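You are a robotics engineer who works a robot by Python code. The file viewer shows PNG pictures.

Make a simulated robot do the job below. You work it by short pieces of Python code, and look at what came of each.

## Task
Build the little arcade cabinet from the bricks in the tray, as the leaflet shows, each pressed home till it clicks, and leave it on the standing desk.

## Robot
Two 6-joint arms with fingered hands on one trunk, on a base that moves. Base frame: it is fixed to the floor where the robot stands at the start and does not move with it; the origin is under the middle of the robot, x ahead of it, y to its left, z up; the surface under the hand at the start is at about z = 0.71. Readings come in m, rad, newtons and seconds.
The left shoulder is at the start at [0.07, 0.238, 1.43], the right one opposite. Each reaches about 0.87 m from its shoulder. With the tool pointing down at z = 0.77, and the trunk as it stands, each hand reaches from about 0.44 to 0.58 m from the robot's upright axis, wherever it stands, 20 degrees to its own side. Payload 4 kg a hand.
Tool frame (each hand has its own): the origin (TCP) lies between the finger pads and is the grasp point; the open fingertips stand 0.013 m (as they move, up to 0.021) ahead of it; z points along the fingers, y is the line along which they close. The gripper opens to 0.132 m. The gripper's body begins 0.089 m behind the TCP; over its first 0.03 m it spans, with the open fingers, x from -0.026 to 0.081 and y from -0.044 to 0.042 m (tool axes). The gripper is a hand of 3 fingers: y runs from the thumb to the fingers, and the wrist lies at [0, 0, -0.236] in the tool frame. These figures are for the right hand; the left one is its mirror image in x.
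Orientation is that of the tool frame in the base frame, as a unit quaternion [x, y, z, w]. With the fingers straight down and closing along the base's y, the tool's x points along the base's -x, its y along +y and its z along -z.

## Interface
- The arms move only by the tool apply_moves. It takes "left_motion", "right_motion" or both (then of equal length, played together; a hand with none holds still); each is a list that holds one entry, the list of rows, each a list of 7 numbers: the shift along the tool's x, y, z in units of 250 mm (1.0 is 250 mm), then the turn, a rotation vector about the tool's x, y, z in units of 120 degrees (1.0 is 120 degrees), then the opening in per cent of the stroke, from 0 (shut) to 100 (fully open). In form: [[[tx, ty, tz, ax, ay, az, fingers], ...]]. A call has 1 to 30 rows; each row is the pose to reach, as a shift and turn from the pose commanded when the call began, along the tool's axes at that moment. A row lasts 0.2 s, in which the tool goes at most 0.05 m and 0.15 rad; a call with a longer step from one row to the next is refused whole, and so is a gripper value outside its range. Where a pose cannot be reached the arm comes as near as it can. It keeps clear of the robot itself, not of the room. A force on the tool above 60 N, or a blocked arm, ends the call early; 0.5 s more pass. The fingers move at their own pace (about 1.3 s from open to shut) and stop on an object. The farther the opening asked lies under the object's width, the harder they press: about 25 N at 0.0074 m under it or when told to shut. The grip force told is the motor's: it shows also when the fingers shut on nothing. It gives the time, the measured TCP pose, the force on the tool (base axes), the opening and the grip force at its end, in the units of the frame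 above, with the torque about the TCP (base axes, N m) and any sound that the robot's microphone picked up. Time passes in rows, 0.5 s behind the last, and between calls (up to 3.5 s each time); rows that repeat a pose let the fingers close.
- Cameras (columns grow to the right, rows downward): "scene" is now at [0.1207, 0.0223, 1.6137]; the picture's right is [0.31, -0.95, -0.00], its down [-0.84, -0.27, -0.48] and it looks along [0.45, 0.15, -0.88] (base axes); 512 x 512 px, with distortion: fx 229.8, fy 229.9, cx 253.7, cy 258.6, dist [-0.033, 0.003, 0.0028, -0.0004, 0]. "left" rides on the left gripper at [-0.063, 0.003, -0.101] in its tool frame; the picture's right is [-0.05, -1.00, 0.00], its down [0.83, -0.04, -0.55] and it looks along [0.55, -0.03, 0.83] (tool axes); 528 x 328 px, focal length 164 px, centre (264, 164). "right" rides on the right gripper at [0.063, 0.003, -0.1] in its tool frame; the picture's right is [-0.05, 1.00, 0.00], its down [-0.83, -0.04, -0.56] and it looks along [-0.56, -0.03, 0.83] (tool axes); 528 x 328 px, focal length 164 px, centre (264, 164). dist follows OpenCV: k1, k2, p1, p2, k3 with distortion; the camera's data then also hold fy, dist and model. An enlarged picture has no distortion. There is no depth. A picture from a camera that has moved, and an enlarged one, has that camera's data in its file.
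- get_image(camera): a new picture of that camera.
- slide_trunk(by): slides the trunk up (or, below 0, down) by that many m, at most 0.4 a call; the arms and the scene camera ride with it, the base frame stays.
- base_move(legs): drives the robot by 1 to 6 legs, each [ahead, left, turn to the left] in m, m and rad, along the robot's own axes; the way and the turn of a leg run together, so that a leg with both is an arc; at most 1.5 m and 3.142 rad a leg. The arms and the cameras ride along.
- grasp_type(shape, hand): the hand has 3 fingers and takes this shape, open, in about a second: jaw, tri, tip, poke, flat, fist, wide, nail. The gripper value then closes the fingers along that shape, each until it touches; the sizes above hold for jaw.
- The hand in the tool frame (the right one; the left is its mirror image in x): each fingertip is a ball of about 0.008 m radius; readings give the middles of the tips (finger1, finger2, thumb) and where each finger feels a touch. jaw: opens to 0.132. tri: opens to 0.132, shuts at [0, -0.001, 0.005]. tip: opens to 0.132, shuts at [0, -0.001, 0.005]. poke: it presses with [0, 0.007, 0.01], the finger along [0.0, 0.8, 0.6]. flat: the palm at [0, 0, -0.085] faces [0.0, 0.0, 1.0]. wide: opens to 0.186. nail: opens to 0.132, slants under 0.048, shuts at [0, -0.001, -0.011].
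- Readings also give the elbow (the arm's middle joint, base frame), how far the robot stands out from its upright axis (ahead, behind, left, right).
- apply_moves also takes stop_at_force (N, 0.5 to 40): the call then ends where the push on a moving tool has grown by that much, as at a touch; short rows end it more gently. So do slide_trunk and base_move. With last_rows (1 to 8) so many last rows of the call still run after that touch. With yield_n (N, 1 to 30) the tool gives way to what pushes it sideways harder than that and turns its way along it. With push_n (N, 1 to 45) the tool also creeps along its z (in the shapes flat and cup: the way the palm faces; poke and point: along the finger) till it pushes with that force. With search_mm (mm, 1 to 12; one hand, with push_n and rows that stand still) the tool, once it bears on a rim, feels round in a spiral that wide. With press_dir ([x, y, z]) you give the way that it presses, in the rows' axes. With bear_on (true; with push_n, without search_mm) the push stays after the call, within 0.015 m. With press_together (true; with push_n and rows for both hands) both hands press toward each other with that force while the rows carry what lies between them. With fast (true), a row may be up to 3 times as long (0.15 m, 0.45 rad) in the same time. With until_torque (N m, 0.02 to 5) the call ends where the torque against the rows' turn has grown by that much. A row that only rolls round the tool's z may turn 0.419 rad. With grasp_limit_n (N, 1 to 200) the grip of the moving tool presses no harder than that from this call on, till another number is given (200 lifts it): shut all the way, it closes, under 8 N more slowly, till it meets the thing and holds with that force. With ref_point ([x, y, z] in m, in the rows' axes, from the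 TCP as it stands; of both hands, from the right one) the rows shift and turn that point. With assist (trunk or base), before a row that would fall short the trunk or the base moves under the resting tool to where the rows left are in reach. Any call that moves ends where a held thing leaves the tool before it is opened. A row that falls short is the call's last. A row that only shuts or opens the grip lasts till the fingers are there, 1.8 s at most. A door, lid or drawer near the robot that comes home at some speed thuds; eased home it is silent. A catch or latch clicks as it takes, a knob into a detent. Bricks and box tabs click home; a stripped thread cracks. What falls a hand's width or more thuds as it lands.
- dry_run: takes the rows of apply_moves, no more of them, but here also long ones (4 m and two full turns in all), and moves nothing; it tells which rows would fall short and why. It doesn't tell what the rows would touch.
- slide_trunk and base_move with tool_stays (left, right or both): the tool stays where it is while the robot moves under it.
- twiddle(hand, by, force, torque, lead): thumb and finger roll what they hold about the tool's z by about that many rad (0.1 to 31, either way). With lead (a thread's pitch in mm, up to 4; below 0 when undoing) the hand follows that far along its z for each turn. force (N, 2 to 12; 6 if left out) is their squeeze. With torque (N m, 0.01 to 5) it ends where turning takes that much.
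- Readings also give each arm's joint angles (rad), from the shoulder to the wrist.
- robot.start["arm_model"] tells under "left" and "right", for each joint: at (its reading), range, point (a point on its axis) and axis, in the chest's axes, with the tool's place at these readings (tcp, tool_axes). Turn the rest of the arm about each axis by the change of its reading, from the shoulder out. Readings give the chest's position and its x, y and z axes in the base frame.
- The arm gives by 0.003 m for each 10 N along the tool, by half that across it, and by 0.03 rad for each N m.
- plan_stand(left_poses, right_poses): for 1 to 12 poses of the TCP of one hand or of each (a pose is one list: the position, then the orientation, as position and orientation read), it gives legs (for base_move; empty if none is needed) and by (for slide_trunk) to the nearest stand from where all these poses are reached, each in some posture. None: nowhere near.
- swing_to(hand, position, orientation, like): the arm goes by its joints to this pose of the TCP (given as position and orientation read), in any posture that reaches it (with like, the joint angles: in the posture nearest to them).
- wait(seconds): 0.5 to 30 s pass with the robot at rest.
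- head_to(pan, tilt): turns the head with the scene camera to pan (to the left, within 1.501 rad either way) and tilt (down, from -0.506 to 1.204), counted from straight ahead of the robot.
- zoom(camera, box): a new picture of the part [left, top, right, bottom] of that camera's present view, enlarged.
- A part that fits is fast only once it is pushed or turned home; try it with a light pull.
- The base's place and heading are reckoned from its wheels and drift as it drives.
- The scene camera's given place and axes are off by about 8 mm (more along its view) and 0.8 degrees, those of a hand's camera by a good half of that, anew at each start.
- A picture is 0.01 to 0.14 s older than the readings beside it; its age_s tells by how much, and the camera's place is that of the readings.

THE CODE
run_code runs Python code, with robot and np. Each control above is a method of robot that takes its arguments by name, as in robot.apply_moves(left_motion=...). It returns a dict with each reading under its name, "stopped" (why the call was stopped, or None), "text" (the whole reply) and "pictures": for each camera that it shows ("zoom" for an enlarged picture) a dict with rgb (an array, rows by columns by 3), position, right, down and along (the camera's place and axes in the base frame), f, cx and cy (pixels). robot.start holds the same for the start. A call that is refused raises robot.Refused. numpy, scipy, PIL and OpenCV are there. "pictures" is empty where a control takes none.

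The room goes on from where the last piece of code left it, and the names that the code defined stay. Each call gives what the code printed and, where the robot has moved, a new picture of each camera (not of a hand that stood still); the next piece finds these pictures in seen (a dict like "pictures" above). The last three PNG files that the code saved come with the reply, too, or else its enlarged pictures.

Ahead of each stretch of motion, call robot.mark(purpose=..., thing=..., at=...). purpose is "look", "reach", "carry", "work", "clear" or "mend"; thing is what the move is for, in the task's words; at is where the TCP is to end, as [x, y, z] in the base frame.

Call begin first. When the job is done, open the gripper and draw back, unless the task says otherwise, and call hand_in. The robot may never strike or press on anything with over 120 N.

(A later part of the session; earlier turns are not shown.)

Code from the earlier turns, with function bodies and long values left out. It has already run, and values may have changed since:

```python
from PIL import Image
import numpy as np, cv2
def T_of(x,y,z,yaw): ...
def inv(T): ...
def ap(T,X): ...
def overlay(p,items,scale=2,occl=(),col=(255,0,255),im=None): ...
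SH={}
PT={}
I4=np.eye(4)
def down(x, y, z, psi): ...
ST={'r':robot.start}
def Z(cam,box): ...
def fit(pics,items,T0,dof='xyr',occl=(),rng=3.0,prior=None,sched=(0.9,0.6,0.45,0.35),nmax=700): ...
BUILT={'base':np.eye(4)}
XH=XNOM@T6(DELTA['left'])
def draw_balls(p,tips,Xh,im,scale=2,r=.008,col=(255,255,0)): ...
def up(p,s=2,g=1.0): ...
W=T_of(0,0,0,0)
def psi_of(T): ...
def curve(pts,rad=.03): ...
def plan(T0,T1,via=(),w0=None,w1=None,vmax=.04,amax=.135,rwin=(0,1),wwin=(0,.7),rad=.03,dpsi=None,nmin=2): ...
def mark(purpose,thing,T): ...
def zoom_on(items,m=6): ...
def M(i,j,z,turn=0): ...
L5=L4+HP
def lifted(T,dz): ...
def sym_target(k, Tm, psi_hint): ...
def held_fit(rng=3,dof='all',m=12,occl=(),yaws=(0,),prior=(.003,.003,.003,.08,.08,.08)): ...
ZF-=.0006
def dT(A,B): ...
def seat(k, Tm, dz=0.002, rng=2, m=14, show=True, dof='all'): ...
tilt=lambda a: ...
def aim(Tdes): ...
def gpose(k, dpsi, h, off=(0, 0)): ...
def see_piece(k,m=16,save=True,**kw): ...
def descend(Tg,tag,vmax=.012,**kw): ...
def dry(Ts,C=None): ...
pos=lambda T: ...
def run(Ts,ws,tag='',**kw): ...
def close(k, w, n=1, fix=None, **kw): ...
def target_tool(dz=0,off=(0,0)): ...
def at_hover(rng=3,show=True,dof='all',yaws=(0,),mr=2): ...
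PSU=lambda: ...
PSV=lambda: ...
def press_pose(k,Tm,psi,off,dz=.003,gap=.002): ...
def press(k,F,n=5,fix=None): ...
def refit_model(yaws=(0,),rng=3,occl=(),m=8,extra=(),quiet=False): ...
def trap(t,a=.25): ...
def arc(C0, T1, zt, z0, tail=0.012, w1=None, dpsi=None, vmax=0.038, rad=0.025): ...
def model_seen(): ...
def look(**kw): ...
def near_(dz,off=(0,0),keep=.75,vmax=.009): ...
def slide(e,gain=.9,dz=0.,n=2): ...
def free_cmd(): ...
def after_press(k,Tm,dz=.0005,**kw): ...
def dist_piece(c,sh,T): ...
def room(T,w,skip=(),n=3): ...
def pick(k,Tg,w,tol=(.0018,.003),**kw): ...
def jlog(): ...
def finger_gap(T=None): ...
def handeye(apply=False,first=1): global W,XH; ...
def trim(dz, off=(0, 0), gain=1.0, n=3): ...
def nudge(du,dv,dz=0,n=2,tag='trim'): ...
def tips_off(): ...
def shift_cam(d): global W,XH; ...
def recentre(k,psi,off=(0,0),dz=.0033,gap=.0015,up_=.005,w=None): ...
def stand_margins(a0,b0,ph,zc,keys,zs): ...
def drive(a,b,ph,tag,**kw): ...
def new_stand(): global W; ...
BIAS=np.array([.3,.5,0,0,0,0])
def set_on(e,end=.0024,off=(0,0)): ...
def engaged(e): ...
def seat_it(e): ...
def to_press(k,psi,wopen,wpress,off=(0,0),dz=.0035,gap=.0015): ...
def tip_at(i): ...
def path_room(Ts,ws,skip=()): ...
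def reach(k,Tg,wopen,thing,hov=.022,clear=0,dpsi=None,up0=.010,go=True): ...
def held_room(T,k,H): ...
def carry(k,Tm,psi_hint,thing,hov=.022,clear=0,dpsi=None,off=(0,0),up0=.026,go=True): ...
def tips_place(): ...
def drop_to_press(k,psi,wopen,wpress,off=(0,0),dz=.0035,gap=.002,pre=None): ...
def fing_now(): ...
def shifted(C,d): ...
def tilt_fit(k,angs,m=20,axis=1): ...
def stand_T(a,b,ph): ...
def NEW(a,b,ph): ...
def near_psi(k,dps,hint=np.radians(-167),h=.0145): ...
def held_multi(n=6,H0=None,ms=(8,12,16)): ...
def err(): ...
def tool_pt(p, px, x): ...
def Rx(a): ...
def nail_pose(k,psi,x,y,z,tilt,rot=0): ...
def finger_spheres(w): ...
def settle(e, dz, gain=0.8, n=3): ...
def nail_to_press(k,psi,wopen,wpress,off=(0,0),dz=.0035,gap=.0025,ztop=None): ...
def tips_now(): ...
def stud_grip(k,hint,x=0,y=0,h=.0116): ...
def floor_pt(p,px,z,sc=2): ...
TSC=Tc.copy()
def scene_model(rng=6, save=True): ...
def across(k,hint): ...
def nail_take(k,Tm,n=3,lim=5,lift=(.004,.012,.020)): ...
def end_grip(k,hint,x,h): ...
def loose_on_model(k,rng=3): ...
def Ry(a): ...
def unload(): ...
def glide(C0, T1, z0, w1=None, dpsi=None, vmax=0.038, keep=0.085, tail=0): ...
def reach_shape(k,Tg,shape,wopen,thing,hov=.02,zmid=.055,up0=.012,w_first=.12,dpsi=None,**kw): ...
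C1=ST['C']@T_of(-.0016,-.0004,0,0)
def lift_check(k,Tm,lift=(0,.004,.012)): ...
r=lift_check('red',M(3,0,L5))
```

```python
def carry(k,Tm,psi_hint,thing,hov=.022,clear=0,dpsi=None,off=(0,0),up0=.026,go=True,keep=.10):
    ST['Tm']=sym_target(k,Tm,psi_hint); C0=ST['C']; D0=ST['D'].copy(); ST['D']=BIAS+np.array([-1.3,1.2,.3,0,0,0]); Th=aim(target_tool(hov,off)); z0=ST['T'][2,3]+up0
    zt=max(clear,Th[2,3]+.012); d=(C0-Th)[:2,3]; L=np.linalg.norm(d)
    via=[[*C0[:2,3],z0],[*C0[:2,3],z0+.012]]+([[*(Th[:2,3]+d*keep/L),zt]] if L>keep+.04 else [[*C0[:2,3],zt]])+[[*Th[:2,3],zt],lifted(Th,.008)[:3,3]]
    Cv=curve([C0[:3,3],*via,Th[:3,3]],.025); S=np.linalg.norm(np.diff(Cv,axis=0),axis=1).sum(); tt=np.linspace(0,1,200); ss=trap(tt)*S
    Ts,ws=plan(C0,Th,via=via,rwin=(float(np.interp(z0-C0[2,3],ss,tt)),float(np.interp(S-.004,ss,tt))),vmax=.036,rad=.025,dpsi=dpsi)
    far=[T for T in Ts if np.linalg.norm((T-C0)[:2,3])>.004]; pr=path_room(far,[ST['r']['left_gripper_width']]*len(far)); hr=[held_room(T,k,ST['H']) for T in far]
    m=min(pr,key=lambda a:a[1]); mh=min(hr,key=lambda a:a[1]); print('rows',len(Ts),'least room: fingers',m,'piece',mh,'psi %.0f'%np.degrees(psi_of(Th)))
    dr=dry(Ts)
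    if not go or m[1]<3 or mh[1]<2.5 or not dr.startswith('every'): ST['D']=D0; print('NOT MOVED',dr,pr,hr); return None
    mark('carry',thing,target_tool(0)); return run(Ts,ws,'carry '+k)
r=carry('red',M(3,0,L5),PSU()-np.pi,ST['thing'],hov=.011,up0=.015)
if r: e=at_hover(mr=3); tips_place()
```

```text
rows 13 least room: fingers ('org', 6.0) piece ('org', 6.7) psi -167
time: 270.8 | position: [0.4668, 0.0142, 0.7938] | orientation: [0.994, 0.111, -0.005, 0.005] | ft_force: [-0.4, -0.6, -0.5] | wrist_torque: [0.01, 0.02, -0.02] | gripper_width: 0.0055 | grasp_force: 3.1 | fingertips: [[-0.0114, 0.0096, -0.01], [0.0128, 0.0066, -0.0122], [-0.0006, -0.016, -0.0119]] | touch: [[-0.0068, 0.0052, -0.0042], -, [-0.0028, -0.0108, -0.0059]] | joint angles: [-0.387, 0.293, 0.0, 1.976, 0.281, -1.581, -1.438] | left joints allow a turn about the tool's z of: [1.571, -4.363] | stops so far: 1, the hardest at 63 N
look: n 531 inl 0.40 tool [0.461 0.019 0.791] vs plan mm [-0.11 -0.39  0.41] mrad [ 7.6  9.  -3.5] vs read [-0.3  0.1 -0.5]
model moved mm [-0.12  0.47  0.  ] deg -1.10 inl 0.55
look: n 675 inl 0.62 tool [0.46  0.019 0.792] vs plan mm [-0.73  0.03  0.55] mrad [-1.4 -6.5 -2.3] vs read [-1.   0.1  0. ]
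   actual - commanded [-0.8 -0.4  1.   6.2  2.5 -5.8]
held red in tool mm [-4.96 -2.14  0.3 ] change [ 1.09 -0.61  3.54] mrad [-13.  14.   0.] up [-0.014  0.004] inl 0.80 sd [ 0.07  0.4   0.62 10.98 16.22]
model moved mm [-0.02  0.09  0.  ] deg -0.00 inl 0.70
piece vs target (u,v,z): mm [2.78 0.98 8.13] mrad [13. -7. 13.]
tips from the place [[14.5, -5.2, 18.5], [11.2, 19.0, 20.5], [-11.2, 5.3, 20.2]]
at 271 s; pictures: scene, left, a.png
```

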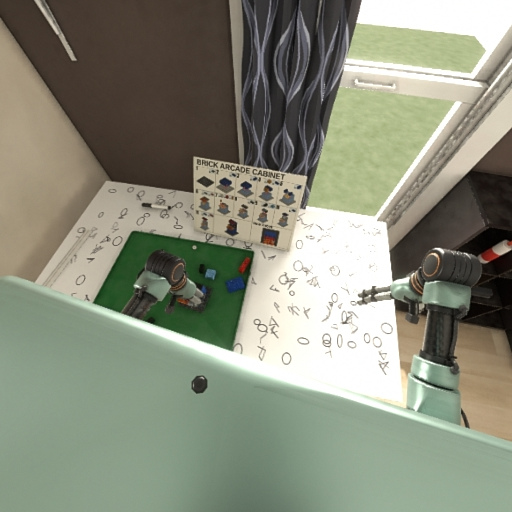

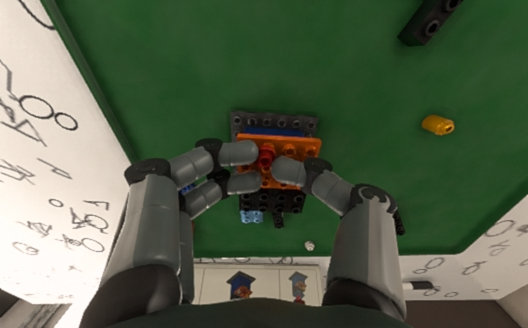

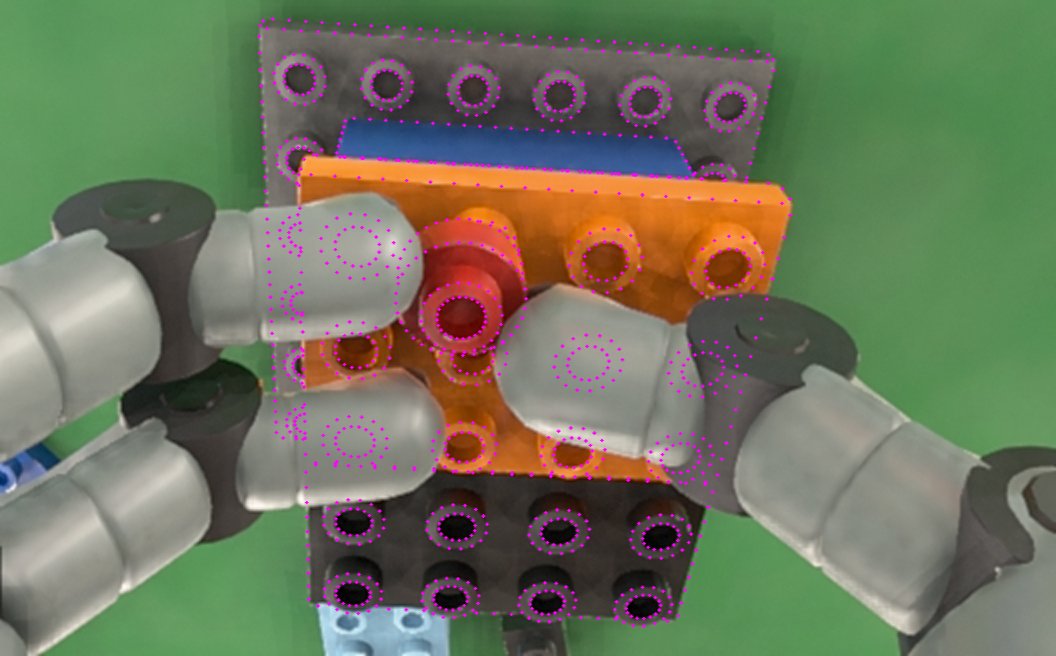

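```python
p=held_multi(n=6,ms=(6,10,14)); print(ST['H'][:3,3]*1000, ST['H'][:3,2]); e=err()
Image.fromarray(draw_balls(p,np.array(ST['r']['left_fingertips']),XH,overlay(p,[(SH['red'],ST['T']@ST['H'])],im=up(p,2,.75)))).save('a.png')
s=Z('scene',[170,280,210,320]); Image.fromarray(up(s,2,.75)).save('s.png')
```

```text
[[ -0.1  -0.2   0.3  -4.7   7.8   0.  746.7]
 [  0.   -0.8   1.2  -6.3   1.5  -0.  826.7]
 [ -0.   -0.    0.1   0.4   3.1   0.  773.3]
 [ -0.   -0.5   0.7  -6.1   3.7  -0.  773.3]
 [  0.   -0.6   0.9  -7.6   2.9  -0.  786.7]
 [ -0.   -0.2   0.2  -1.9   4.7  -0.  773.3]]
[-5.32  -2.159 -0.198] [-0.017  0.001 -1.   ]
piece vs target (u,v,z): mm [2.76 0.62 8.63] mrad [ 7. -3. 13.]
at 271 s; pictures: a.png, s.png
```

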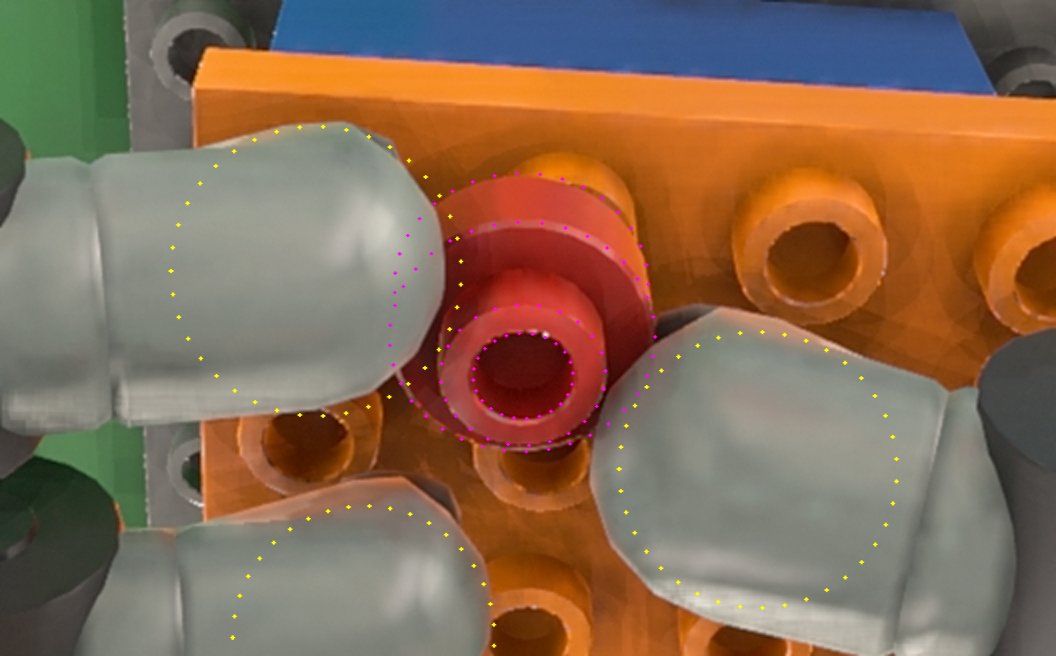

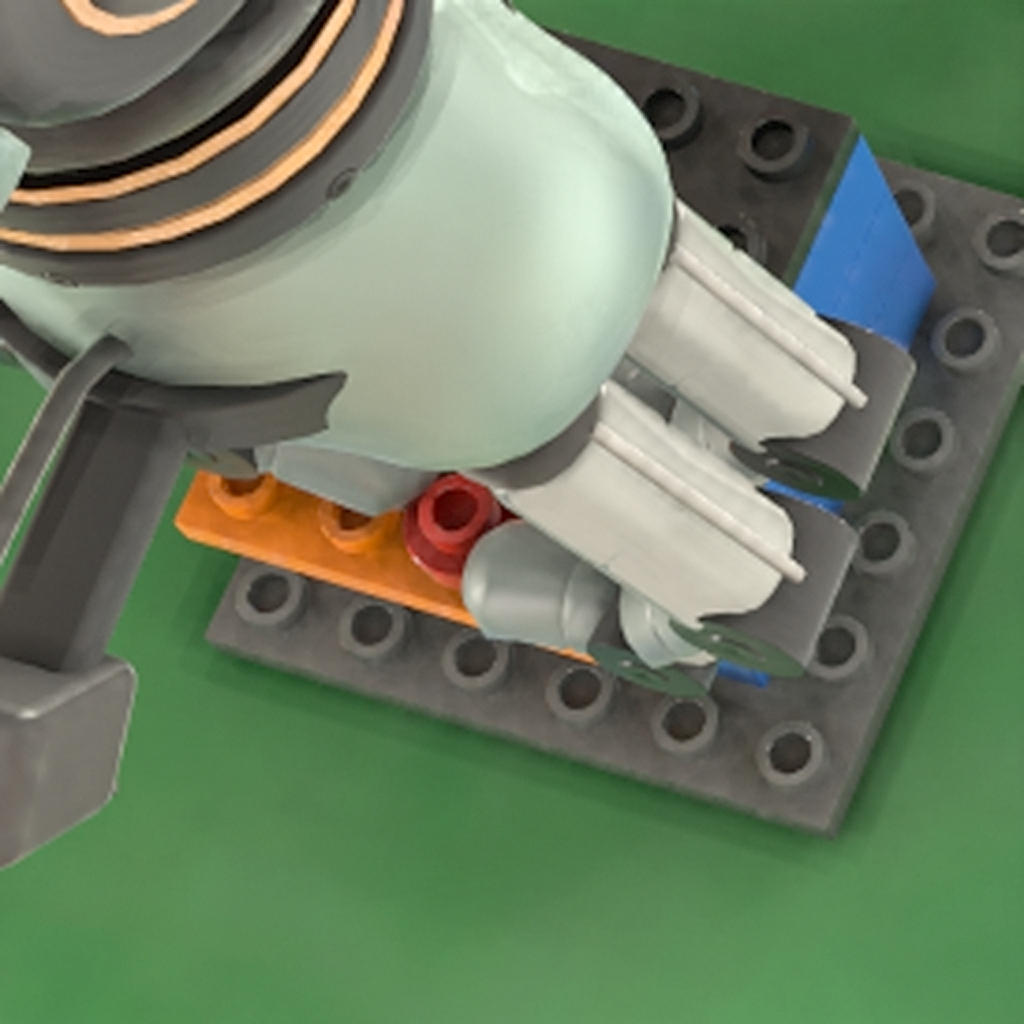

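```python
def scene_zoom(X0,half=16):
    g=robot.get_image(camera='scene')['pictures']['scene']; X_=ap(inv(W)@TSC,X0)-np.array(g['position']); u=g['cx']+g['f']*(X_@g['right'])/(X_@g['along']); v=g['cy']+g['f']*(X_@g['down'])/(X_@g['along'])
    return Z('scene',[u-half,v-half,u+half,v+half])
def cross(k,refs,T=None,half=16,apply=True):
    T=ST['T']@ST['H'] if T is None else T; s=scene_zoom(T[:3,3],half); items=[(SH[q],BUILT[q]) for q in refs]; oc=[(SH[q],TSC@PT['base']@Tq) for q,Tq in BUILT.items() if q not in refs]
    Tb,ib=fit([s],items,TSC@PT['base'],'xyr',rng=5,occl=oc); Cc=Tb@inv(PT['base'])
    Ts_,ir=fit([s],[(SH[k],I4)],Cc@T,'xy',rng=4); Tm_=inv(Cc)@Ts_
    o1=(ST['T']@XH)[:3,3]; d1=T[:3,3]-o1; d1/=np.linalg.norm(d1); o2=ap(inv(Cc)@W,np.array(s['position'])); d2=Tm_[:3,3]-o2; d2/=np.linalg.norm(d2)
    (t1,t2),*_=np.linalg.lstsq(np.c_[d1,-d2],Tm_[:3,3]-T[:3,3],rcond=None); miss=np.linalg.norm(T[:3,3]+t1*d1-Tm_[:3,3]-t2*d2)
    print('cross: inl %.2f %.2f'%(ib['inl'],ir['inl']),'along the ray %.2f mm, miss %.2f mm'%(t1*1000,miss*1000))
    Image.fromarray(overlay(s,[(sh,Tb@Tq) for sh,Tq in items]+[(SH[k],Ts_)],im=up(s,2,.75))).save('s.png')
    T2=T.copy(); T2[:3,3]+=t1*d1
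    if apply and miss<.0006: ST['H']=inv(ST['T'])@T2
    return T2
T2=cross('red',['org','kpl']); print(ST['H'][:3,3]*1000); e=err()
```

```text
cross: inl 0.18 0.49 along the ray -0.82 mm, miss 0.05 mm
[-5.725 -2.13  -0.906]
piece vs target (u,v,z): mm [2.79 0.22 9.34] mrad [ 7. -3. 13.]
at 271 s; pictures: s.png
```

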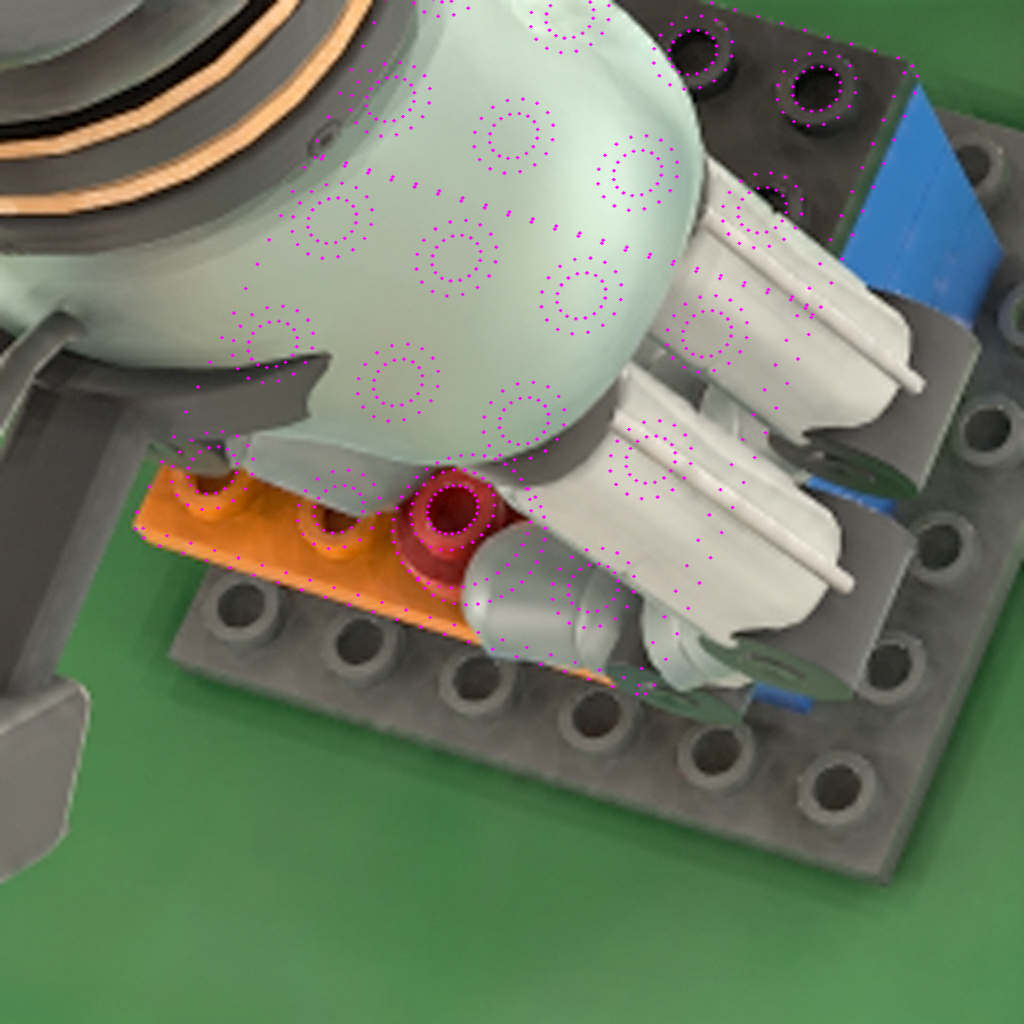

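```python
def round_hover(refs,keepH=False):
    k=ST['held']; f=look(); H0=ST['H'].copy()
    T,inf,p=held_fit(rng=2); refit_model(occl=[(SH[k],T)],m=3,rng=2)
    # along the line of sight keep the last depth unless the head camera says otherwise
    o=XH[:3,3]; d=ST['H'][:3,3]-o; d/=np.linalg.norm(d); ST['H'][:3,3]+=d*((H0[:3,3]-ST['H'][:3,3])@d)
    if refs: cross(k,refs)
    print('H',(ST['H'][:3,3]*1000).round(2)); e=err()
    Image.fromarray(overlay(p,[(SH[q],PT['base']@Tq) for q,Tq in BUILT.items()]+[(SH[k],ST['T']@ST['H'])],im=up(p,2,.75))).save('a.png'); return e
r=settle(e,.0054,gain=.85); e=round_hover(['org','kpl'])
```

```text
time: 272.2 | position: [0.4657, 0.0181, 0.7914] | orientation: [0.994, 0.111, -0.005, 0.005] | ft_force: [-0.2, 0.7, -0.5] | wrist_torque: [0.0, 0.02, 0.01] | gripper_width: 0.0055 | grasp_force: 3.6 | fingertips: [[-0.0114, 0.0096, -0.01], [0.0128, 0.0066, -0.0122], [-0.0006, -0.016, -0.0119]] | touch: [[-0.0068, 0.0056, -0.0037], -, [-0.0027, -0.0102, -0.0066]] | joint angles: [-0.389, 0.305, 0.0, 1.965, 0.291, -1.567, -1.436] | left joints allow a turn about the tool's z of: [1.571, -4.363] | stops so far: 1, the hardest at 63 N
look: n 651 inl 0.57 tool [0.459 0.022 0.788] vs plan mm [-1.44  0.61  1.68] mrad [ 6.1  3.1 -5.5] vs read [-0.9  0.8 -0.3]
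model moved mm [0.01 0.01 0.  ] deg -0.05 inl 0.61
look: n 650 inl 0.61 tool [0.459 0.022 0.788] vs plan mm [-0.11  0.05  0.05] mrad [ 0.  -1.3 -0.3] vs read [-1.   0.8 -0.3]
   actual - commanded [-1.6  0.7  1.7  6.2  1.8 -5.8]
held red in tool mm [-4.92 -2.21  0.35] change [ 0.81 -0.08  1.26] mrad [ 3.  5. -0.] up [-0.013 -0.003] inl 0.80 sd [ 0.07  0.36  0.58 10.62 15.04]
model moved mm [-0.03  0.05  0.  ] deg 0.02 inl 0.64
cross: inl 0.19 0.49 along the ray -0.27 mm, miss 0.05 mm
H [-5.79 -2.14 -1.18]
piece vs target (u,v,z): mm [-0.66 -0.51  6.44] mrad [13. -0. 14.]
at 272 s; pictures: scene, left, s.png, a.png
```

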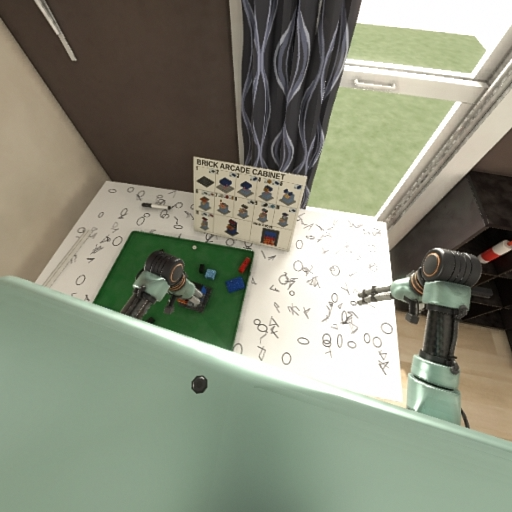

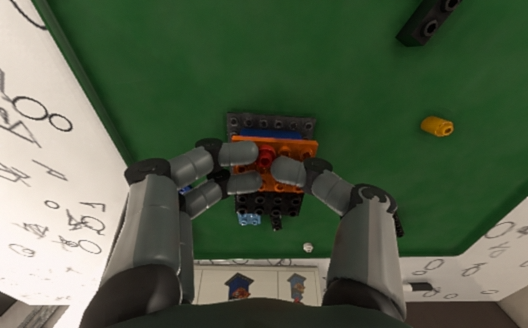

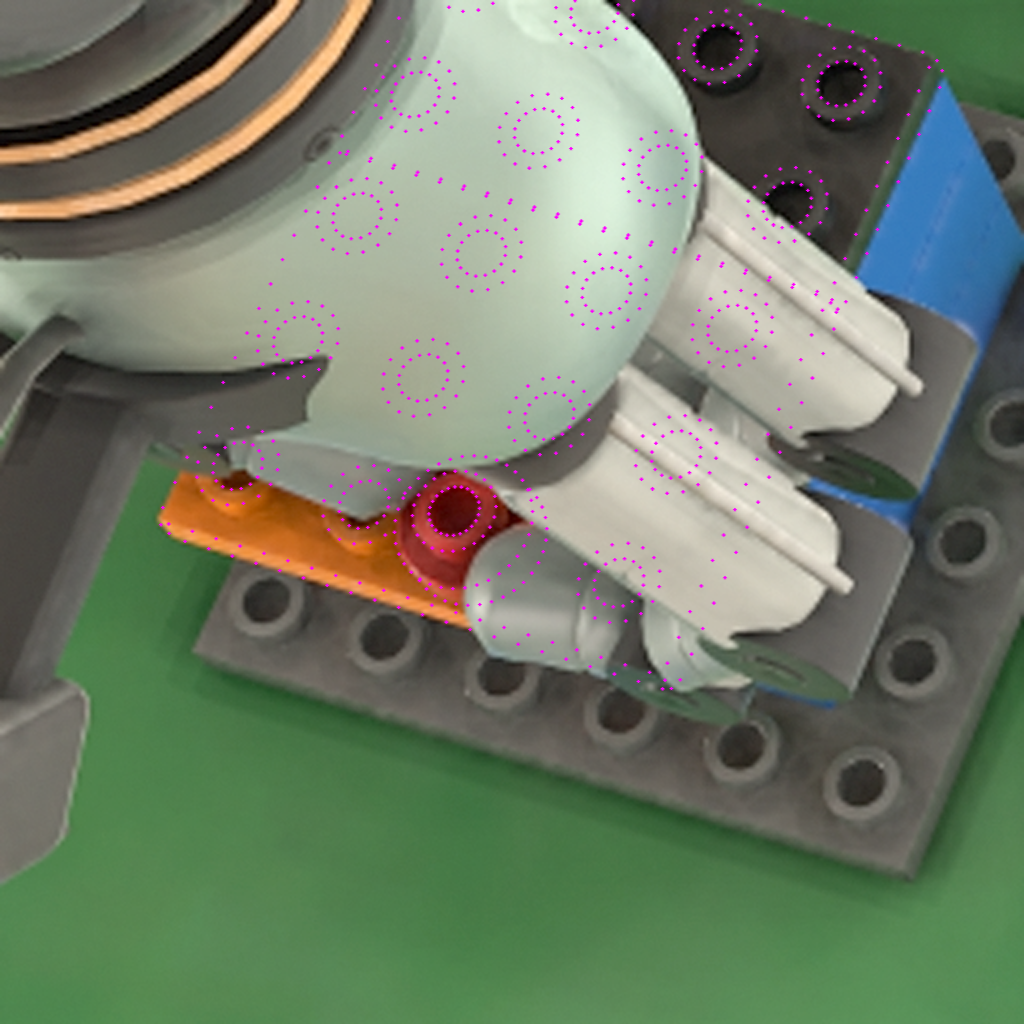

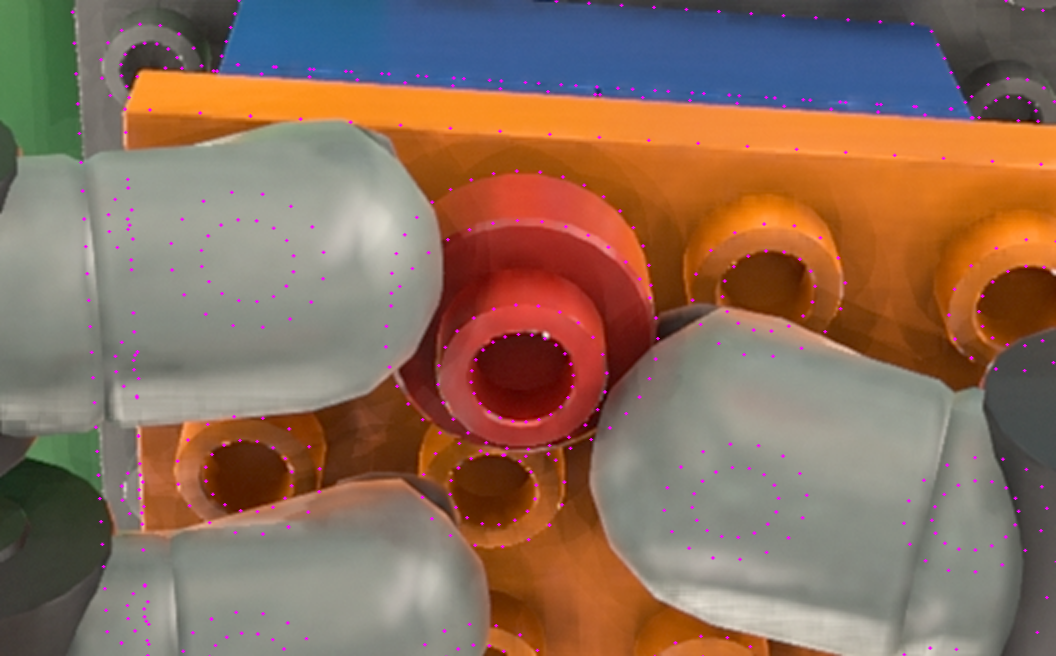

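```python
r=settle(e,.0032,gain=.9); e=round_hover(['org','kpl'])
```

```text
time: 273.3 | position: [0.4657, 0.0171, 0.7881] | orientation: [0.994, 0.105, -0.009, 0.007] | ft_force: [0.1, -0.3, 3.8] | wrist_torque: [-0.01, 0.01, 0.03] | gripper_width: 0.0056 | grasp_force: 3.9 | fingertips: [[-0.0114, 0.0096, -0.01], [0.0128, 0.0066, -0.0122], [0.0, -0.0162, -0.0106]] | touch: [[-0.0063, 0.0054, -0.0038], -, [-0.0041, -0.0102, -0.005]] | joint angles: [-0.377, 0.295, 0.0, 1.948, 0.288, -1.573, -1.454] | left joints allow a turn about the tool's z of: [1.396, -4.363] | stops so far: 1, the hardest at 63 N
look: n 675 inl 0.66 tool [0.46  0.022 0.785] vs plan mm [-1.15  0.51  2.03] mrad [ 3.8 -2.2 -5.5] vs read [-0.7  1.  -0.2]
model moved mm [-0.03  0.04  0.  ] deg 0.11 inl 0.65
look: n 671 inl 0.67 tool [0.46  0.022 0.785] vs plan mm [-0.02  0.01  0.01] mrad [-0.2 -0.2  0.1] vs read [-0.8  1.  -0.2]
   actual - commanded [-1.2  0.5  2.   3.6 -2.4 -5.4]
held red in tool mm [-5.43 -2.32  0.4 ] change [ 0.36 -0.18  1.57] mrad [  16. -153.   -1.] up [0.146 0.019] inl 0.76 sd [ 0.07  0.37  0.58 13.66 16.68]
model moved mm [0.   0.04 0.  ] deg 0.02 inl 0.67
cross: inl 0.20 0.50 along the ray -0.13 mm, miss 0.05 mm
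H [-6.26 -2.25 -1.07]
piece vs target (u,v,z): mm [ 0.03 -0.18  3.38] mrad [-147.   12.    1.]
at 273 s; pictures: scene, s.png, a.png
```

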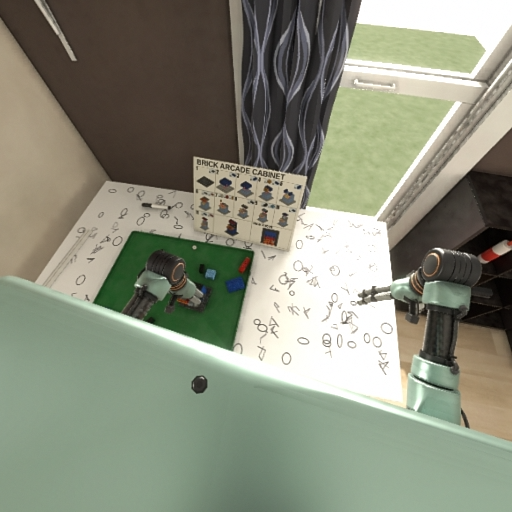

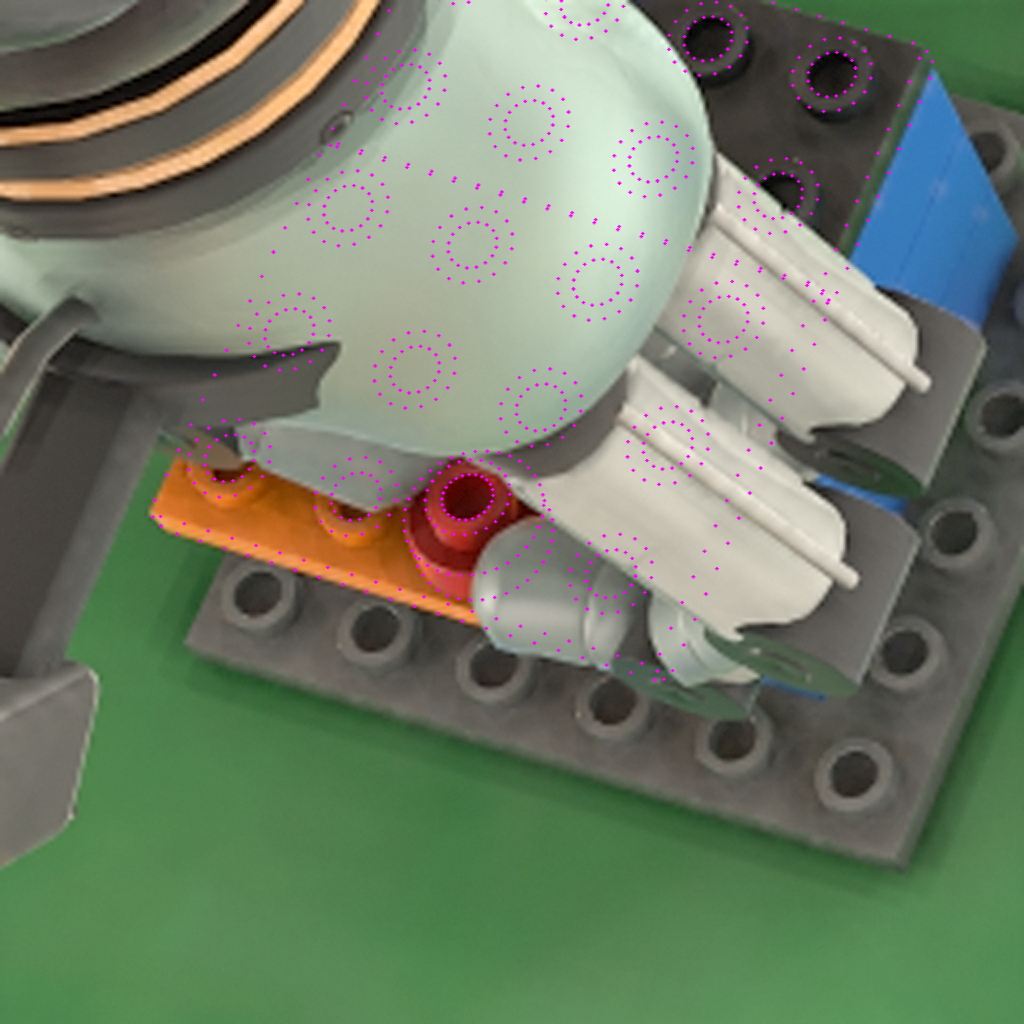

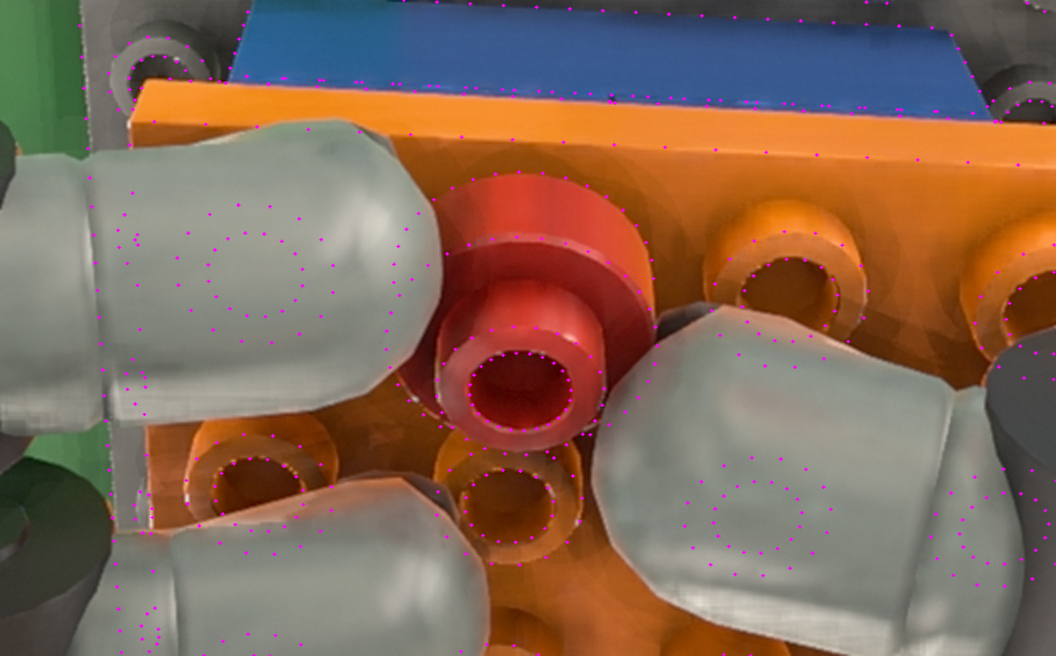

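```python
C1=shifted(ST['C'],(0,-.0005,0)); r=run([C1]*4,[ST['w']]*4,'press red',push_n=7); e=round_hover(['org','kpl'])
```

```text
time: 274.2 | position: [0.4673, 0.0169, 0.7862] | orientation: [0.994, 0.105, -0.008, 0.006] | ft_force: [0.0, 0.5, 7.6] | mean force: [-0.49, 0.84, 5.17] | wrist_torque: [-0.02, 0.0, 0.03] | gripper_width: 0.006 | grasp_force: 3.7 | fingertips: [[-0.0117, 0.0114, -0.0106], [0.0128, 0.0066, -0.0122], [0.0, -0.0165, -0.0122]] | touch: [[-0.0073, 0.0064, -0.0038], -, [-0.0043, -0.0104, -0.0045]] | joint angles: [-0.377, 0.295, 0.0, 1.943, 0.288, -1.566, -1.456] | left joints allow a turn about the tool's z of: [1.396, -4.363] | stops so far: 1, the hardest at 63 N
look: n 641 inl 0.66 tool [0.46  0.022 0.784] vs plan mm [-0.82  1.31  0.56] mrad [ 2.4 -2.7 -4.2] vs read [-1.3  1.5 -0.1]
model moved mm [0.02 0.03 0.  ] deg -0.01 inl 0.63
   actual - commanded [ 0.8  1.8  3.2  4.6 -7.5  0.2]
held red in tool mm [-5.49 -2.28  0.14] change [ 0.77 -0.02  1.21] mrad [ 34. -99.   3.] up [0.246 0.005] inl 0.82 sd [ 0.07  0.43  0.49 15.61 16.27]
model moved mm [-0.04 -0.01  0.  ] deg 0.03 inl 0.68
cross: inl 0.20 0.38 along the ray -1.08 mm, miss 0.01 mm
H [-6.73 -2.19 -2.04]
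piece vs target (u,v,z): mm [-0.15 -0.35  3.15] mrad [-245.   47.   -2.]
at 274 s; pictures: scene, s.png, a.png
```

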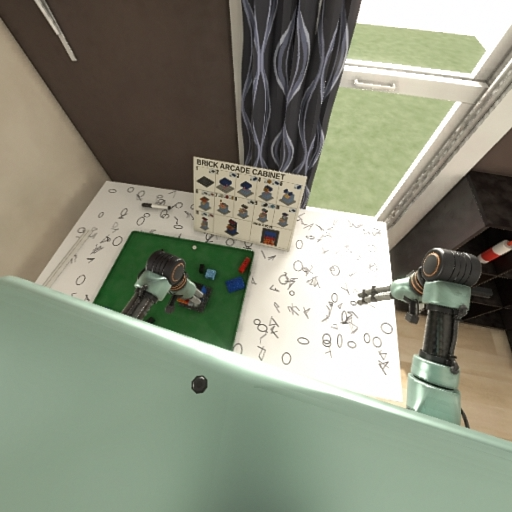

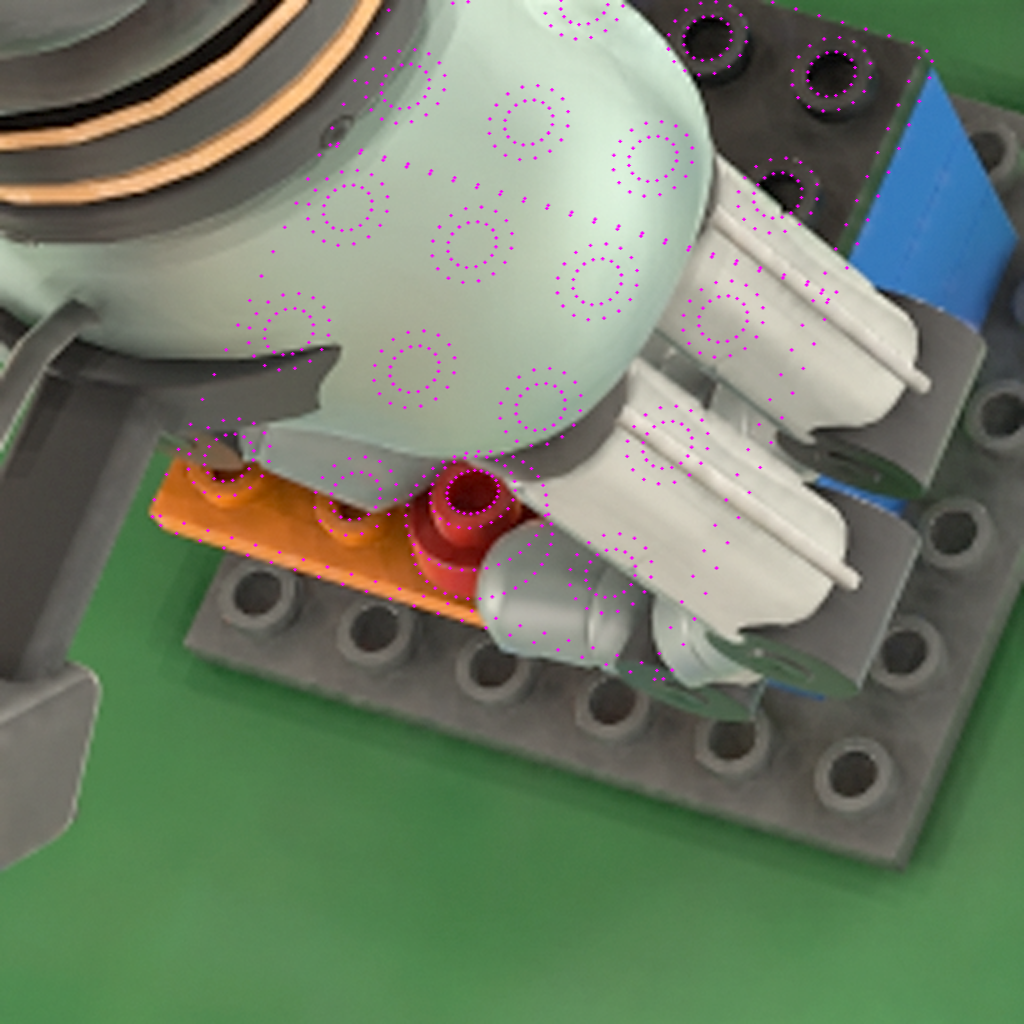

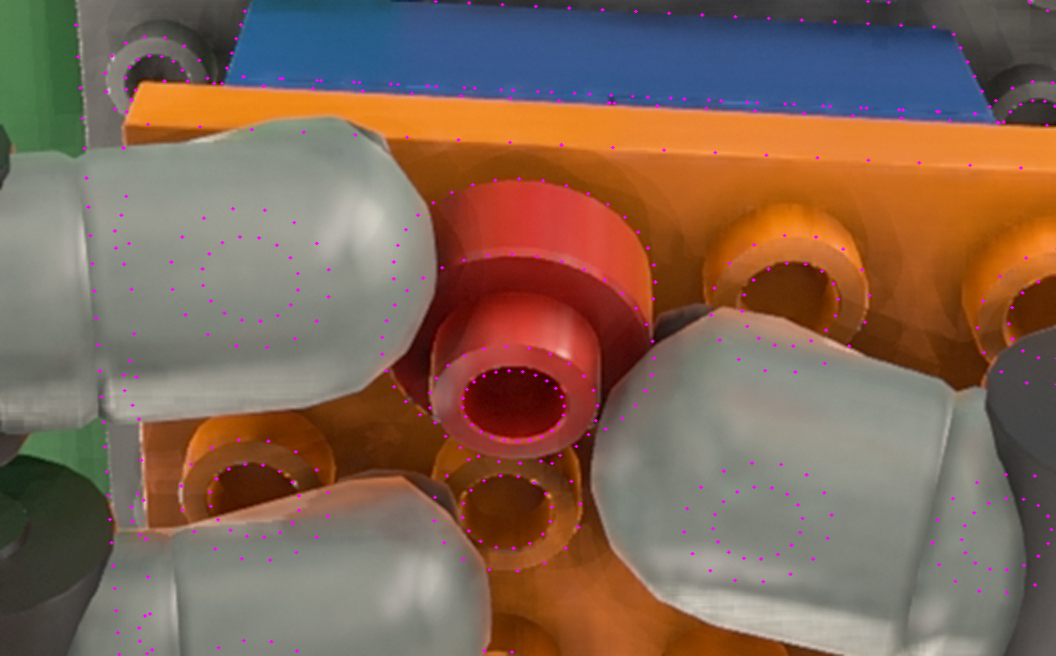

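```python
def thumb_over(k,w,zb,du=0,dv=0,unl=.002,yt=None,zt=-.0027):
    # lets go, rises, and puts the thumb's underside zb over the place's level
    C0=lifted(ST['C'],unl); ST['D'][2]-=unl*1000; ST['D'][3:]*=.5; Tt=PT['base']@T_of(du,dv,0,0)@ST['Tm']; yt=w/2+.009 if yt is None else yt
    A=aim(down(*Tt[:2,3],Tt[2,3]+zb+zt,psi_of(ST['T']))@T_of(0,yt,0,0))
    T2,_=plan(C0,A,via=[[*C0[:2,3],A[2,3]+.002],[*A[:2,3],A[2,3]+.002]],vmax=.008,rad=.004,rwin=(.3,1))
    mark('work',ST['thing'],lifted(A,-.005)); r=run([C0,C0]+T2,[ST['w'],w]+[w]*len(T2),'to press '+k,grasp_limit_n=200); ST['held']=None; return r
Tl=ST['T']@ST['H']; r=thumb_over('red',.024,.017,du=-.0012,dv=-.0005)
f=look(occl=[(SH['red'],Tl)],log=False); refit_model(occl=[(SH['red'],Tl)],rng=2); tips_place()
p=zoom_on([(SH['red'],Tl)],m=22); Image.fromarray(overlay(p,[(SH['red'],Tl)],im=up(p,2,.75))).save('a.png')
s=scene_zoom(Tl[:3,3]); Image.fromarray(up(s,2,.75)).save('s.png')
```

```text
time: 276.9 | position: [0.4638, -0.0024, 0.7997] | orientation: [0.994, 0.106, -0.002, 0.004] | ft_force: [0.1, -0.1, 0.0] | wrist_torque: [0.0, 0.0, 0.02] | gripper_width: 0.0235 | grasp_force: 0.0 | fingertips: [[-0.0122, 0.0197, -0.0108], [0.0117, 0.02, -0.0113], [0.0004, -0.0212, -0.0122]] | joint angles: [-0.41, 0.234, 0.0, 2.021, 0.22, -1.602, -1.459] | left joints allow a turn about the tool's z of: [1.396, -4.363] | stops so far: 1, the hardest at 63 N
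look: n 686 inl 0.52 tool [0.456 0.003 0.797] vs plan mm [0.29 1.43 0.84] mrad [-3.3 -0.8  5.1] vs read [-1.3  1.8 -0.3]
model moved mm [-0.26  0.26  0.  ] deg 0.61 inl 0.65
look: n 712 inl 0.67 tool [0.456 0.003 0.797] vs plan mm [-0.05  0.05 -0.02] mrad [ 0.2 -0.8  0.3] vs read [-1.4  1.8 -0.3]
   actual - commanded [ 0.2  1.5  0.8 -3.1 -1.6  5.3]
model moved mm [-0.05  0.07  0.  ] deg 0.01 inl 0.64
tips from the place [[39.5, -13.4, 24.9], [39.9, 10.5, 25.3], [-1.4, -0.6, 26.1]]
at 277 s; pictures: scene, left, a.png, s.png
```

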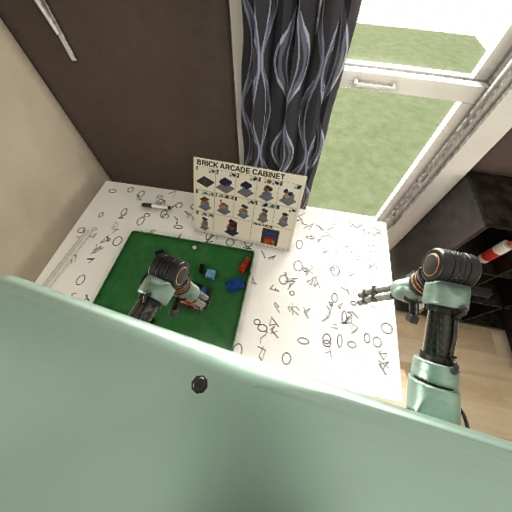

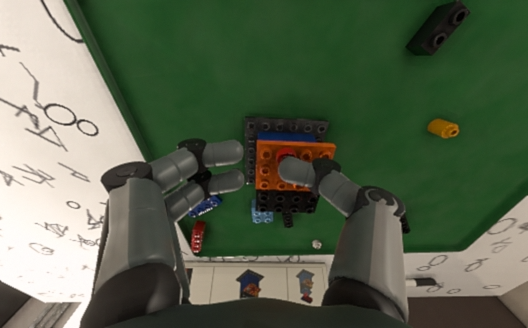

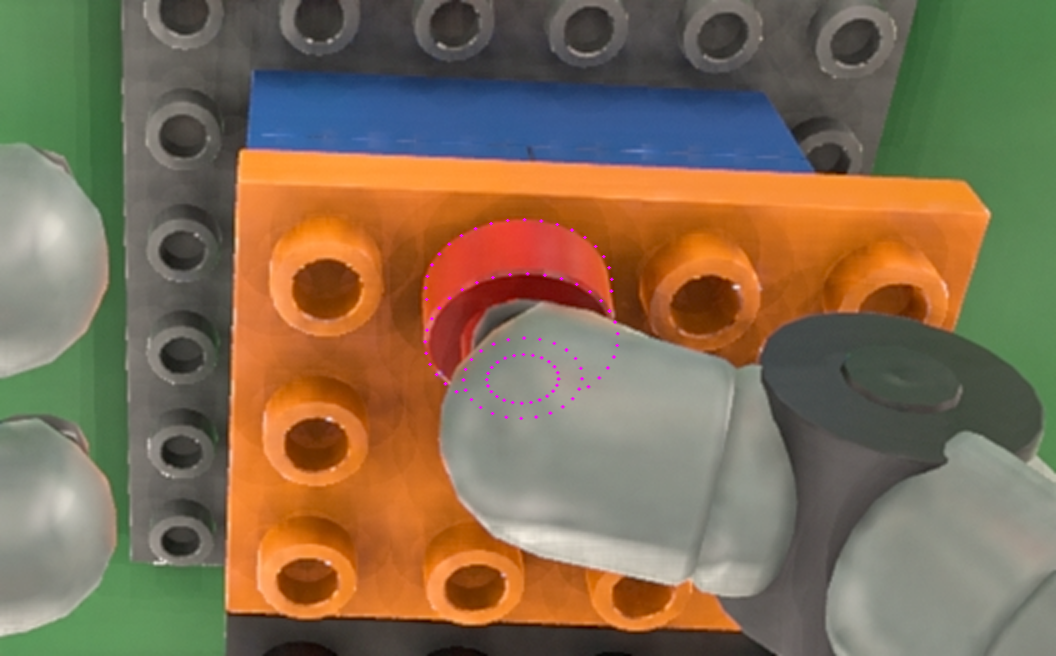

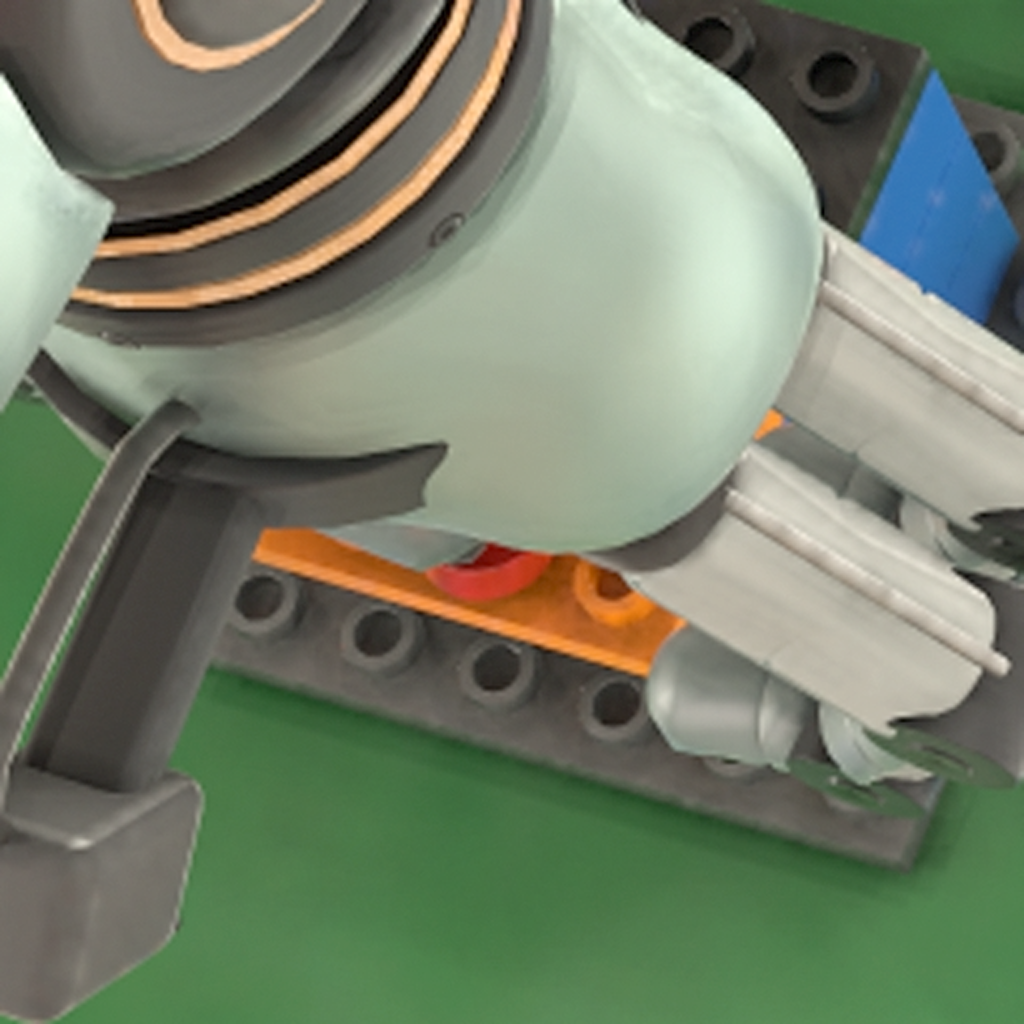

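```python
C0=ST['C']; Ts=[shifted(C0,(0,v,0)) for v in (0,-.0003,-.001,-.0018,-.0023,-.0025,-.0025)]
r=run(Ts,[ST['w']]*len(Ts),'press red',push_n=10)
Th_=PT['base']@ST['Tm']; f=look(occl=[(SH['red'],Th_)],log=False); refit_model(occl=[(SH['red'],Th_)],rng=2); tips_place(); Th_=PT['base']@ST['Tm']
p=zoom_on([(SH['red'],Th_)],m=22); Image.fromarray(overlay(p,[(SH['red'],Th_)],im=up(p,2,.75))).save('a.png')
```

```text
time: 278.7 | position: [0.4613, -0.0017, 0.7914] | orientation: [0.994, 0.106, 0.001, 0.0] | ft_force: [0.5, 0.0, 9.7] | wrist_torque: [0.19, 0.02, 0.0] | gripper_width: 0.0245 | grasp_force: 0.1 | fingertips: [[-0.0122, 0.0197, -0.0108], [0.0117, 0.02, -0.0113], [0.0004, -0.0199, -0.0126]] | touch: [-, -, [0.0002, -0.0199, -0.0042]] | joint angles: [-0.414, 0.223, 0.0, 1.998, 0.206, -1.574, -1.47] | left joints allow a turn about the tool's z of: [1.396, -4.363] | heard: click | stops so far: 1, the hardest at 63 N
look: n 701 inl 0.70 tool [0.456 0.003 0.789] vs plan mm [0.9  1.49 0.62] mrad [ 0.5  0.8 -2. ] vs read [0.1 1.8 0.6]
model moved mm [-0.01  0.01  0.  ] deg 0.03 inl 0.64
look: n 701 inl 0.69 tool [0.456 0.003 0.789] vs plan mm [ 0.    0.01 -0.  ] mrad [-0.   0.1  0. ] vs read [0.1 1.8 0.6]
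   actual - commanded [ 1.5  2.3  4.6  2.  -5.9 -1.7]
model moved mm [-0.  0.  0.] deg 0.00 inl 0.64
tips from the place [[38.8, -14.0, 17.1], [39.2, 9.9, 17.6], [-0.7, -1.2, 18.9]]
at 279 s; pictures: scene, left, a.png
```

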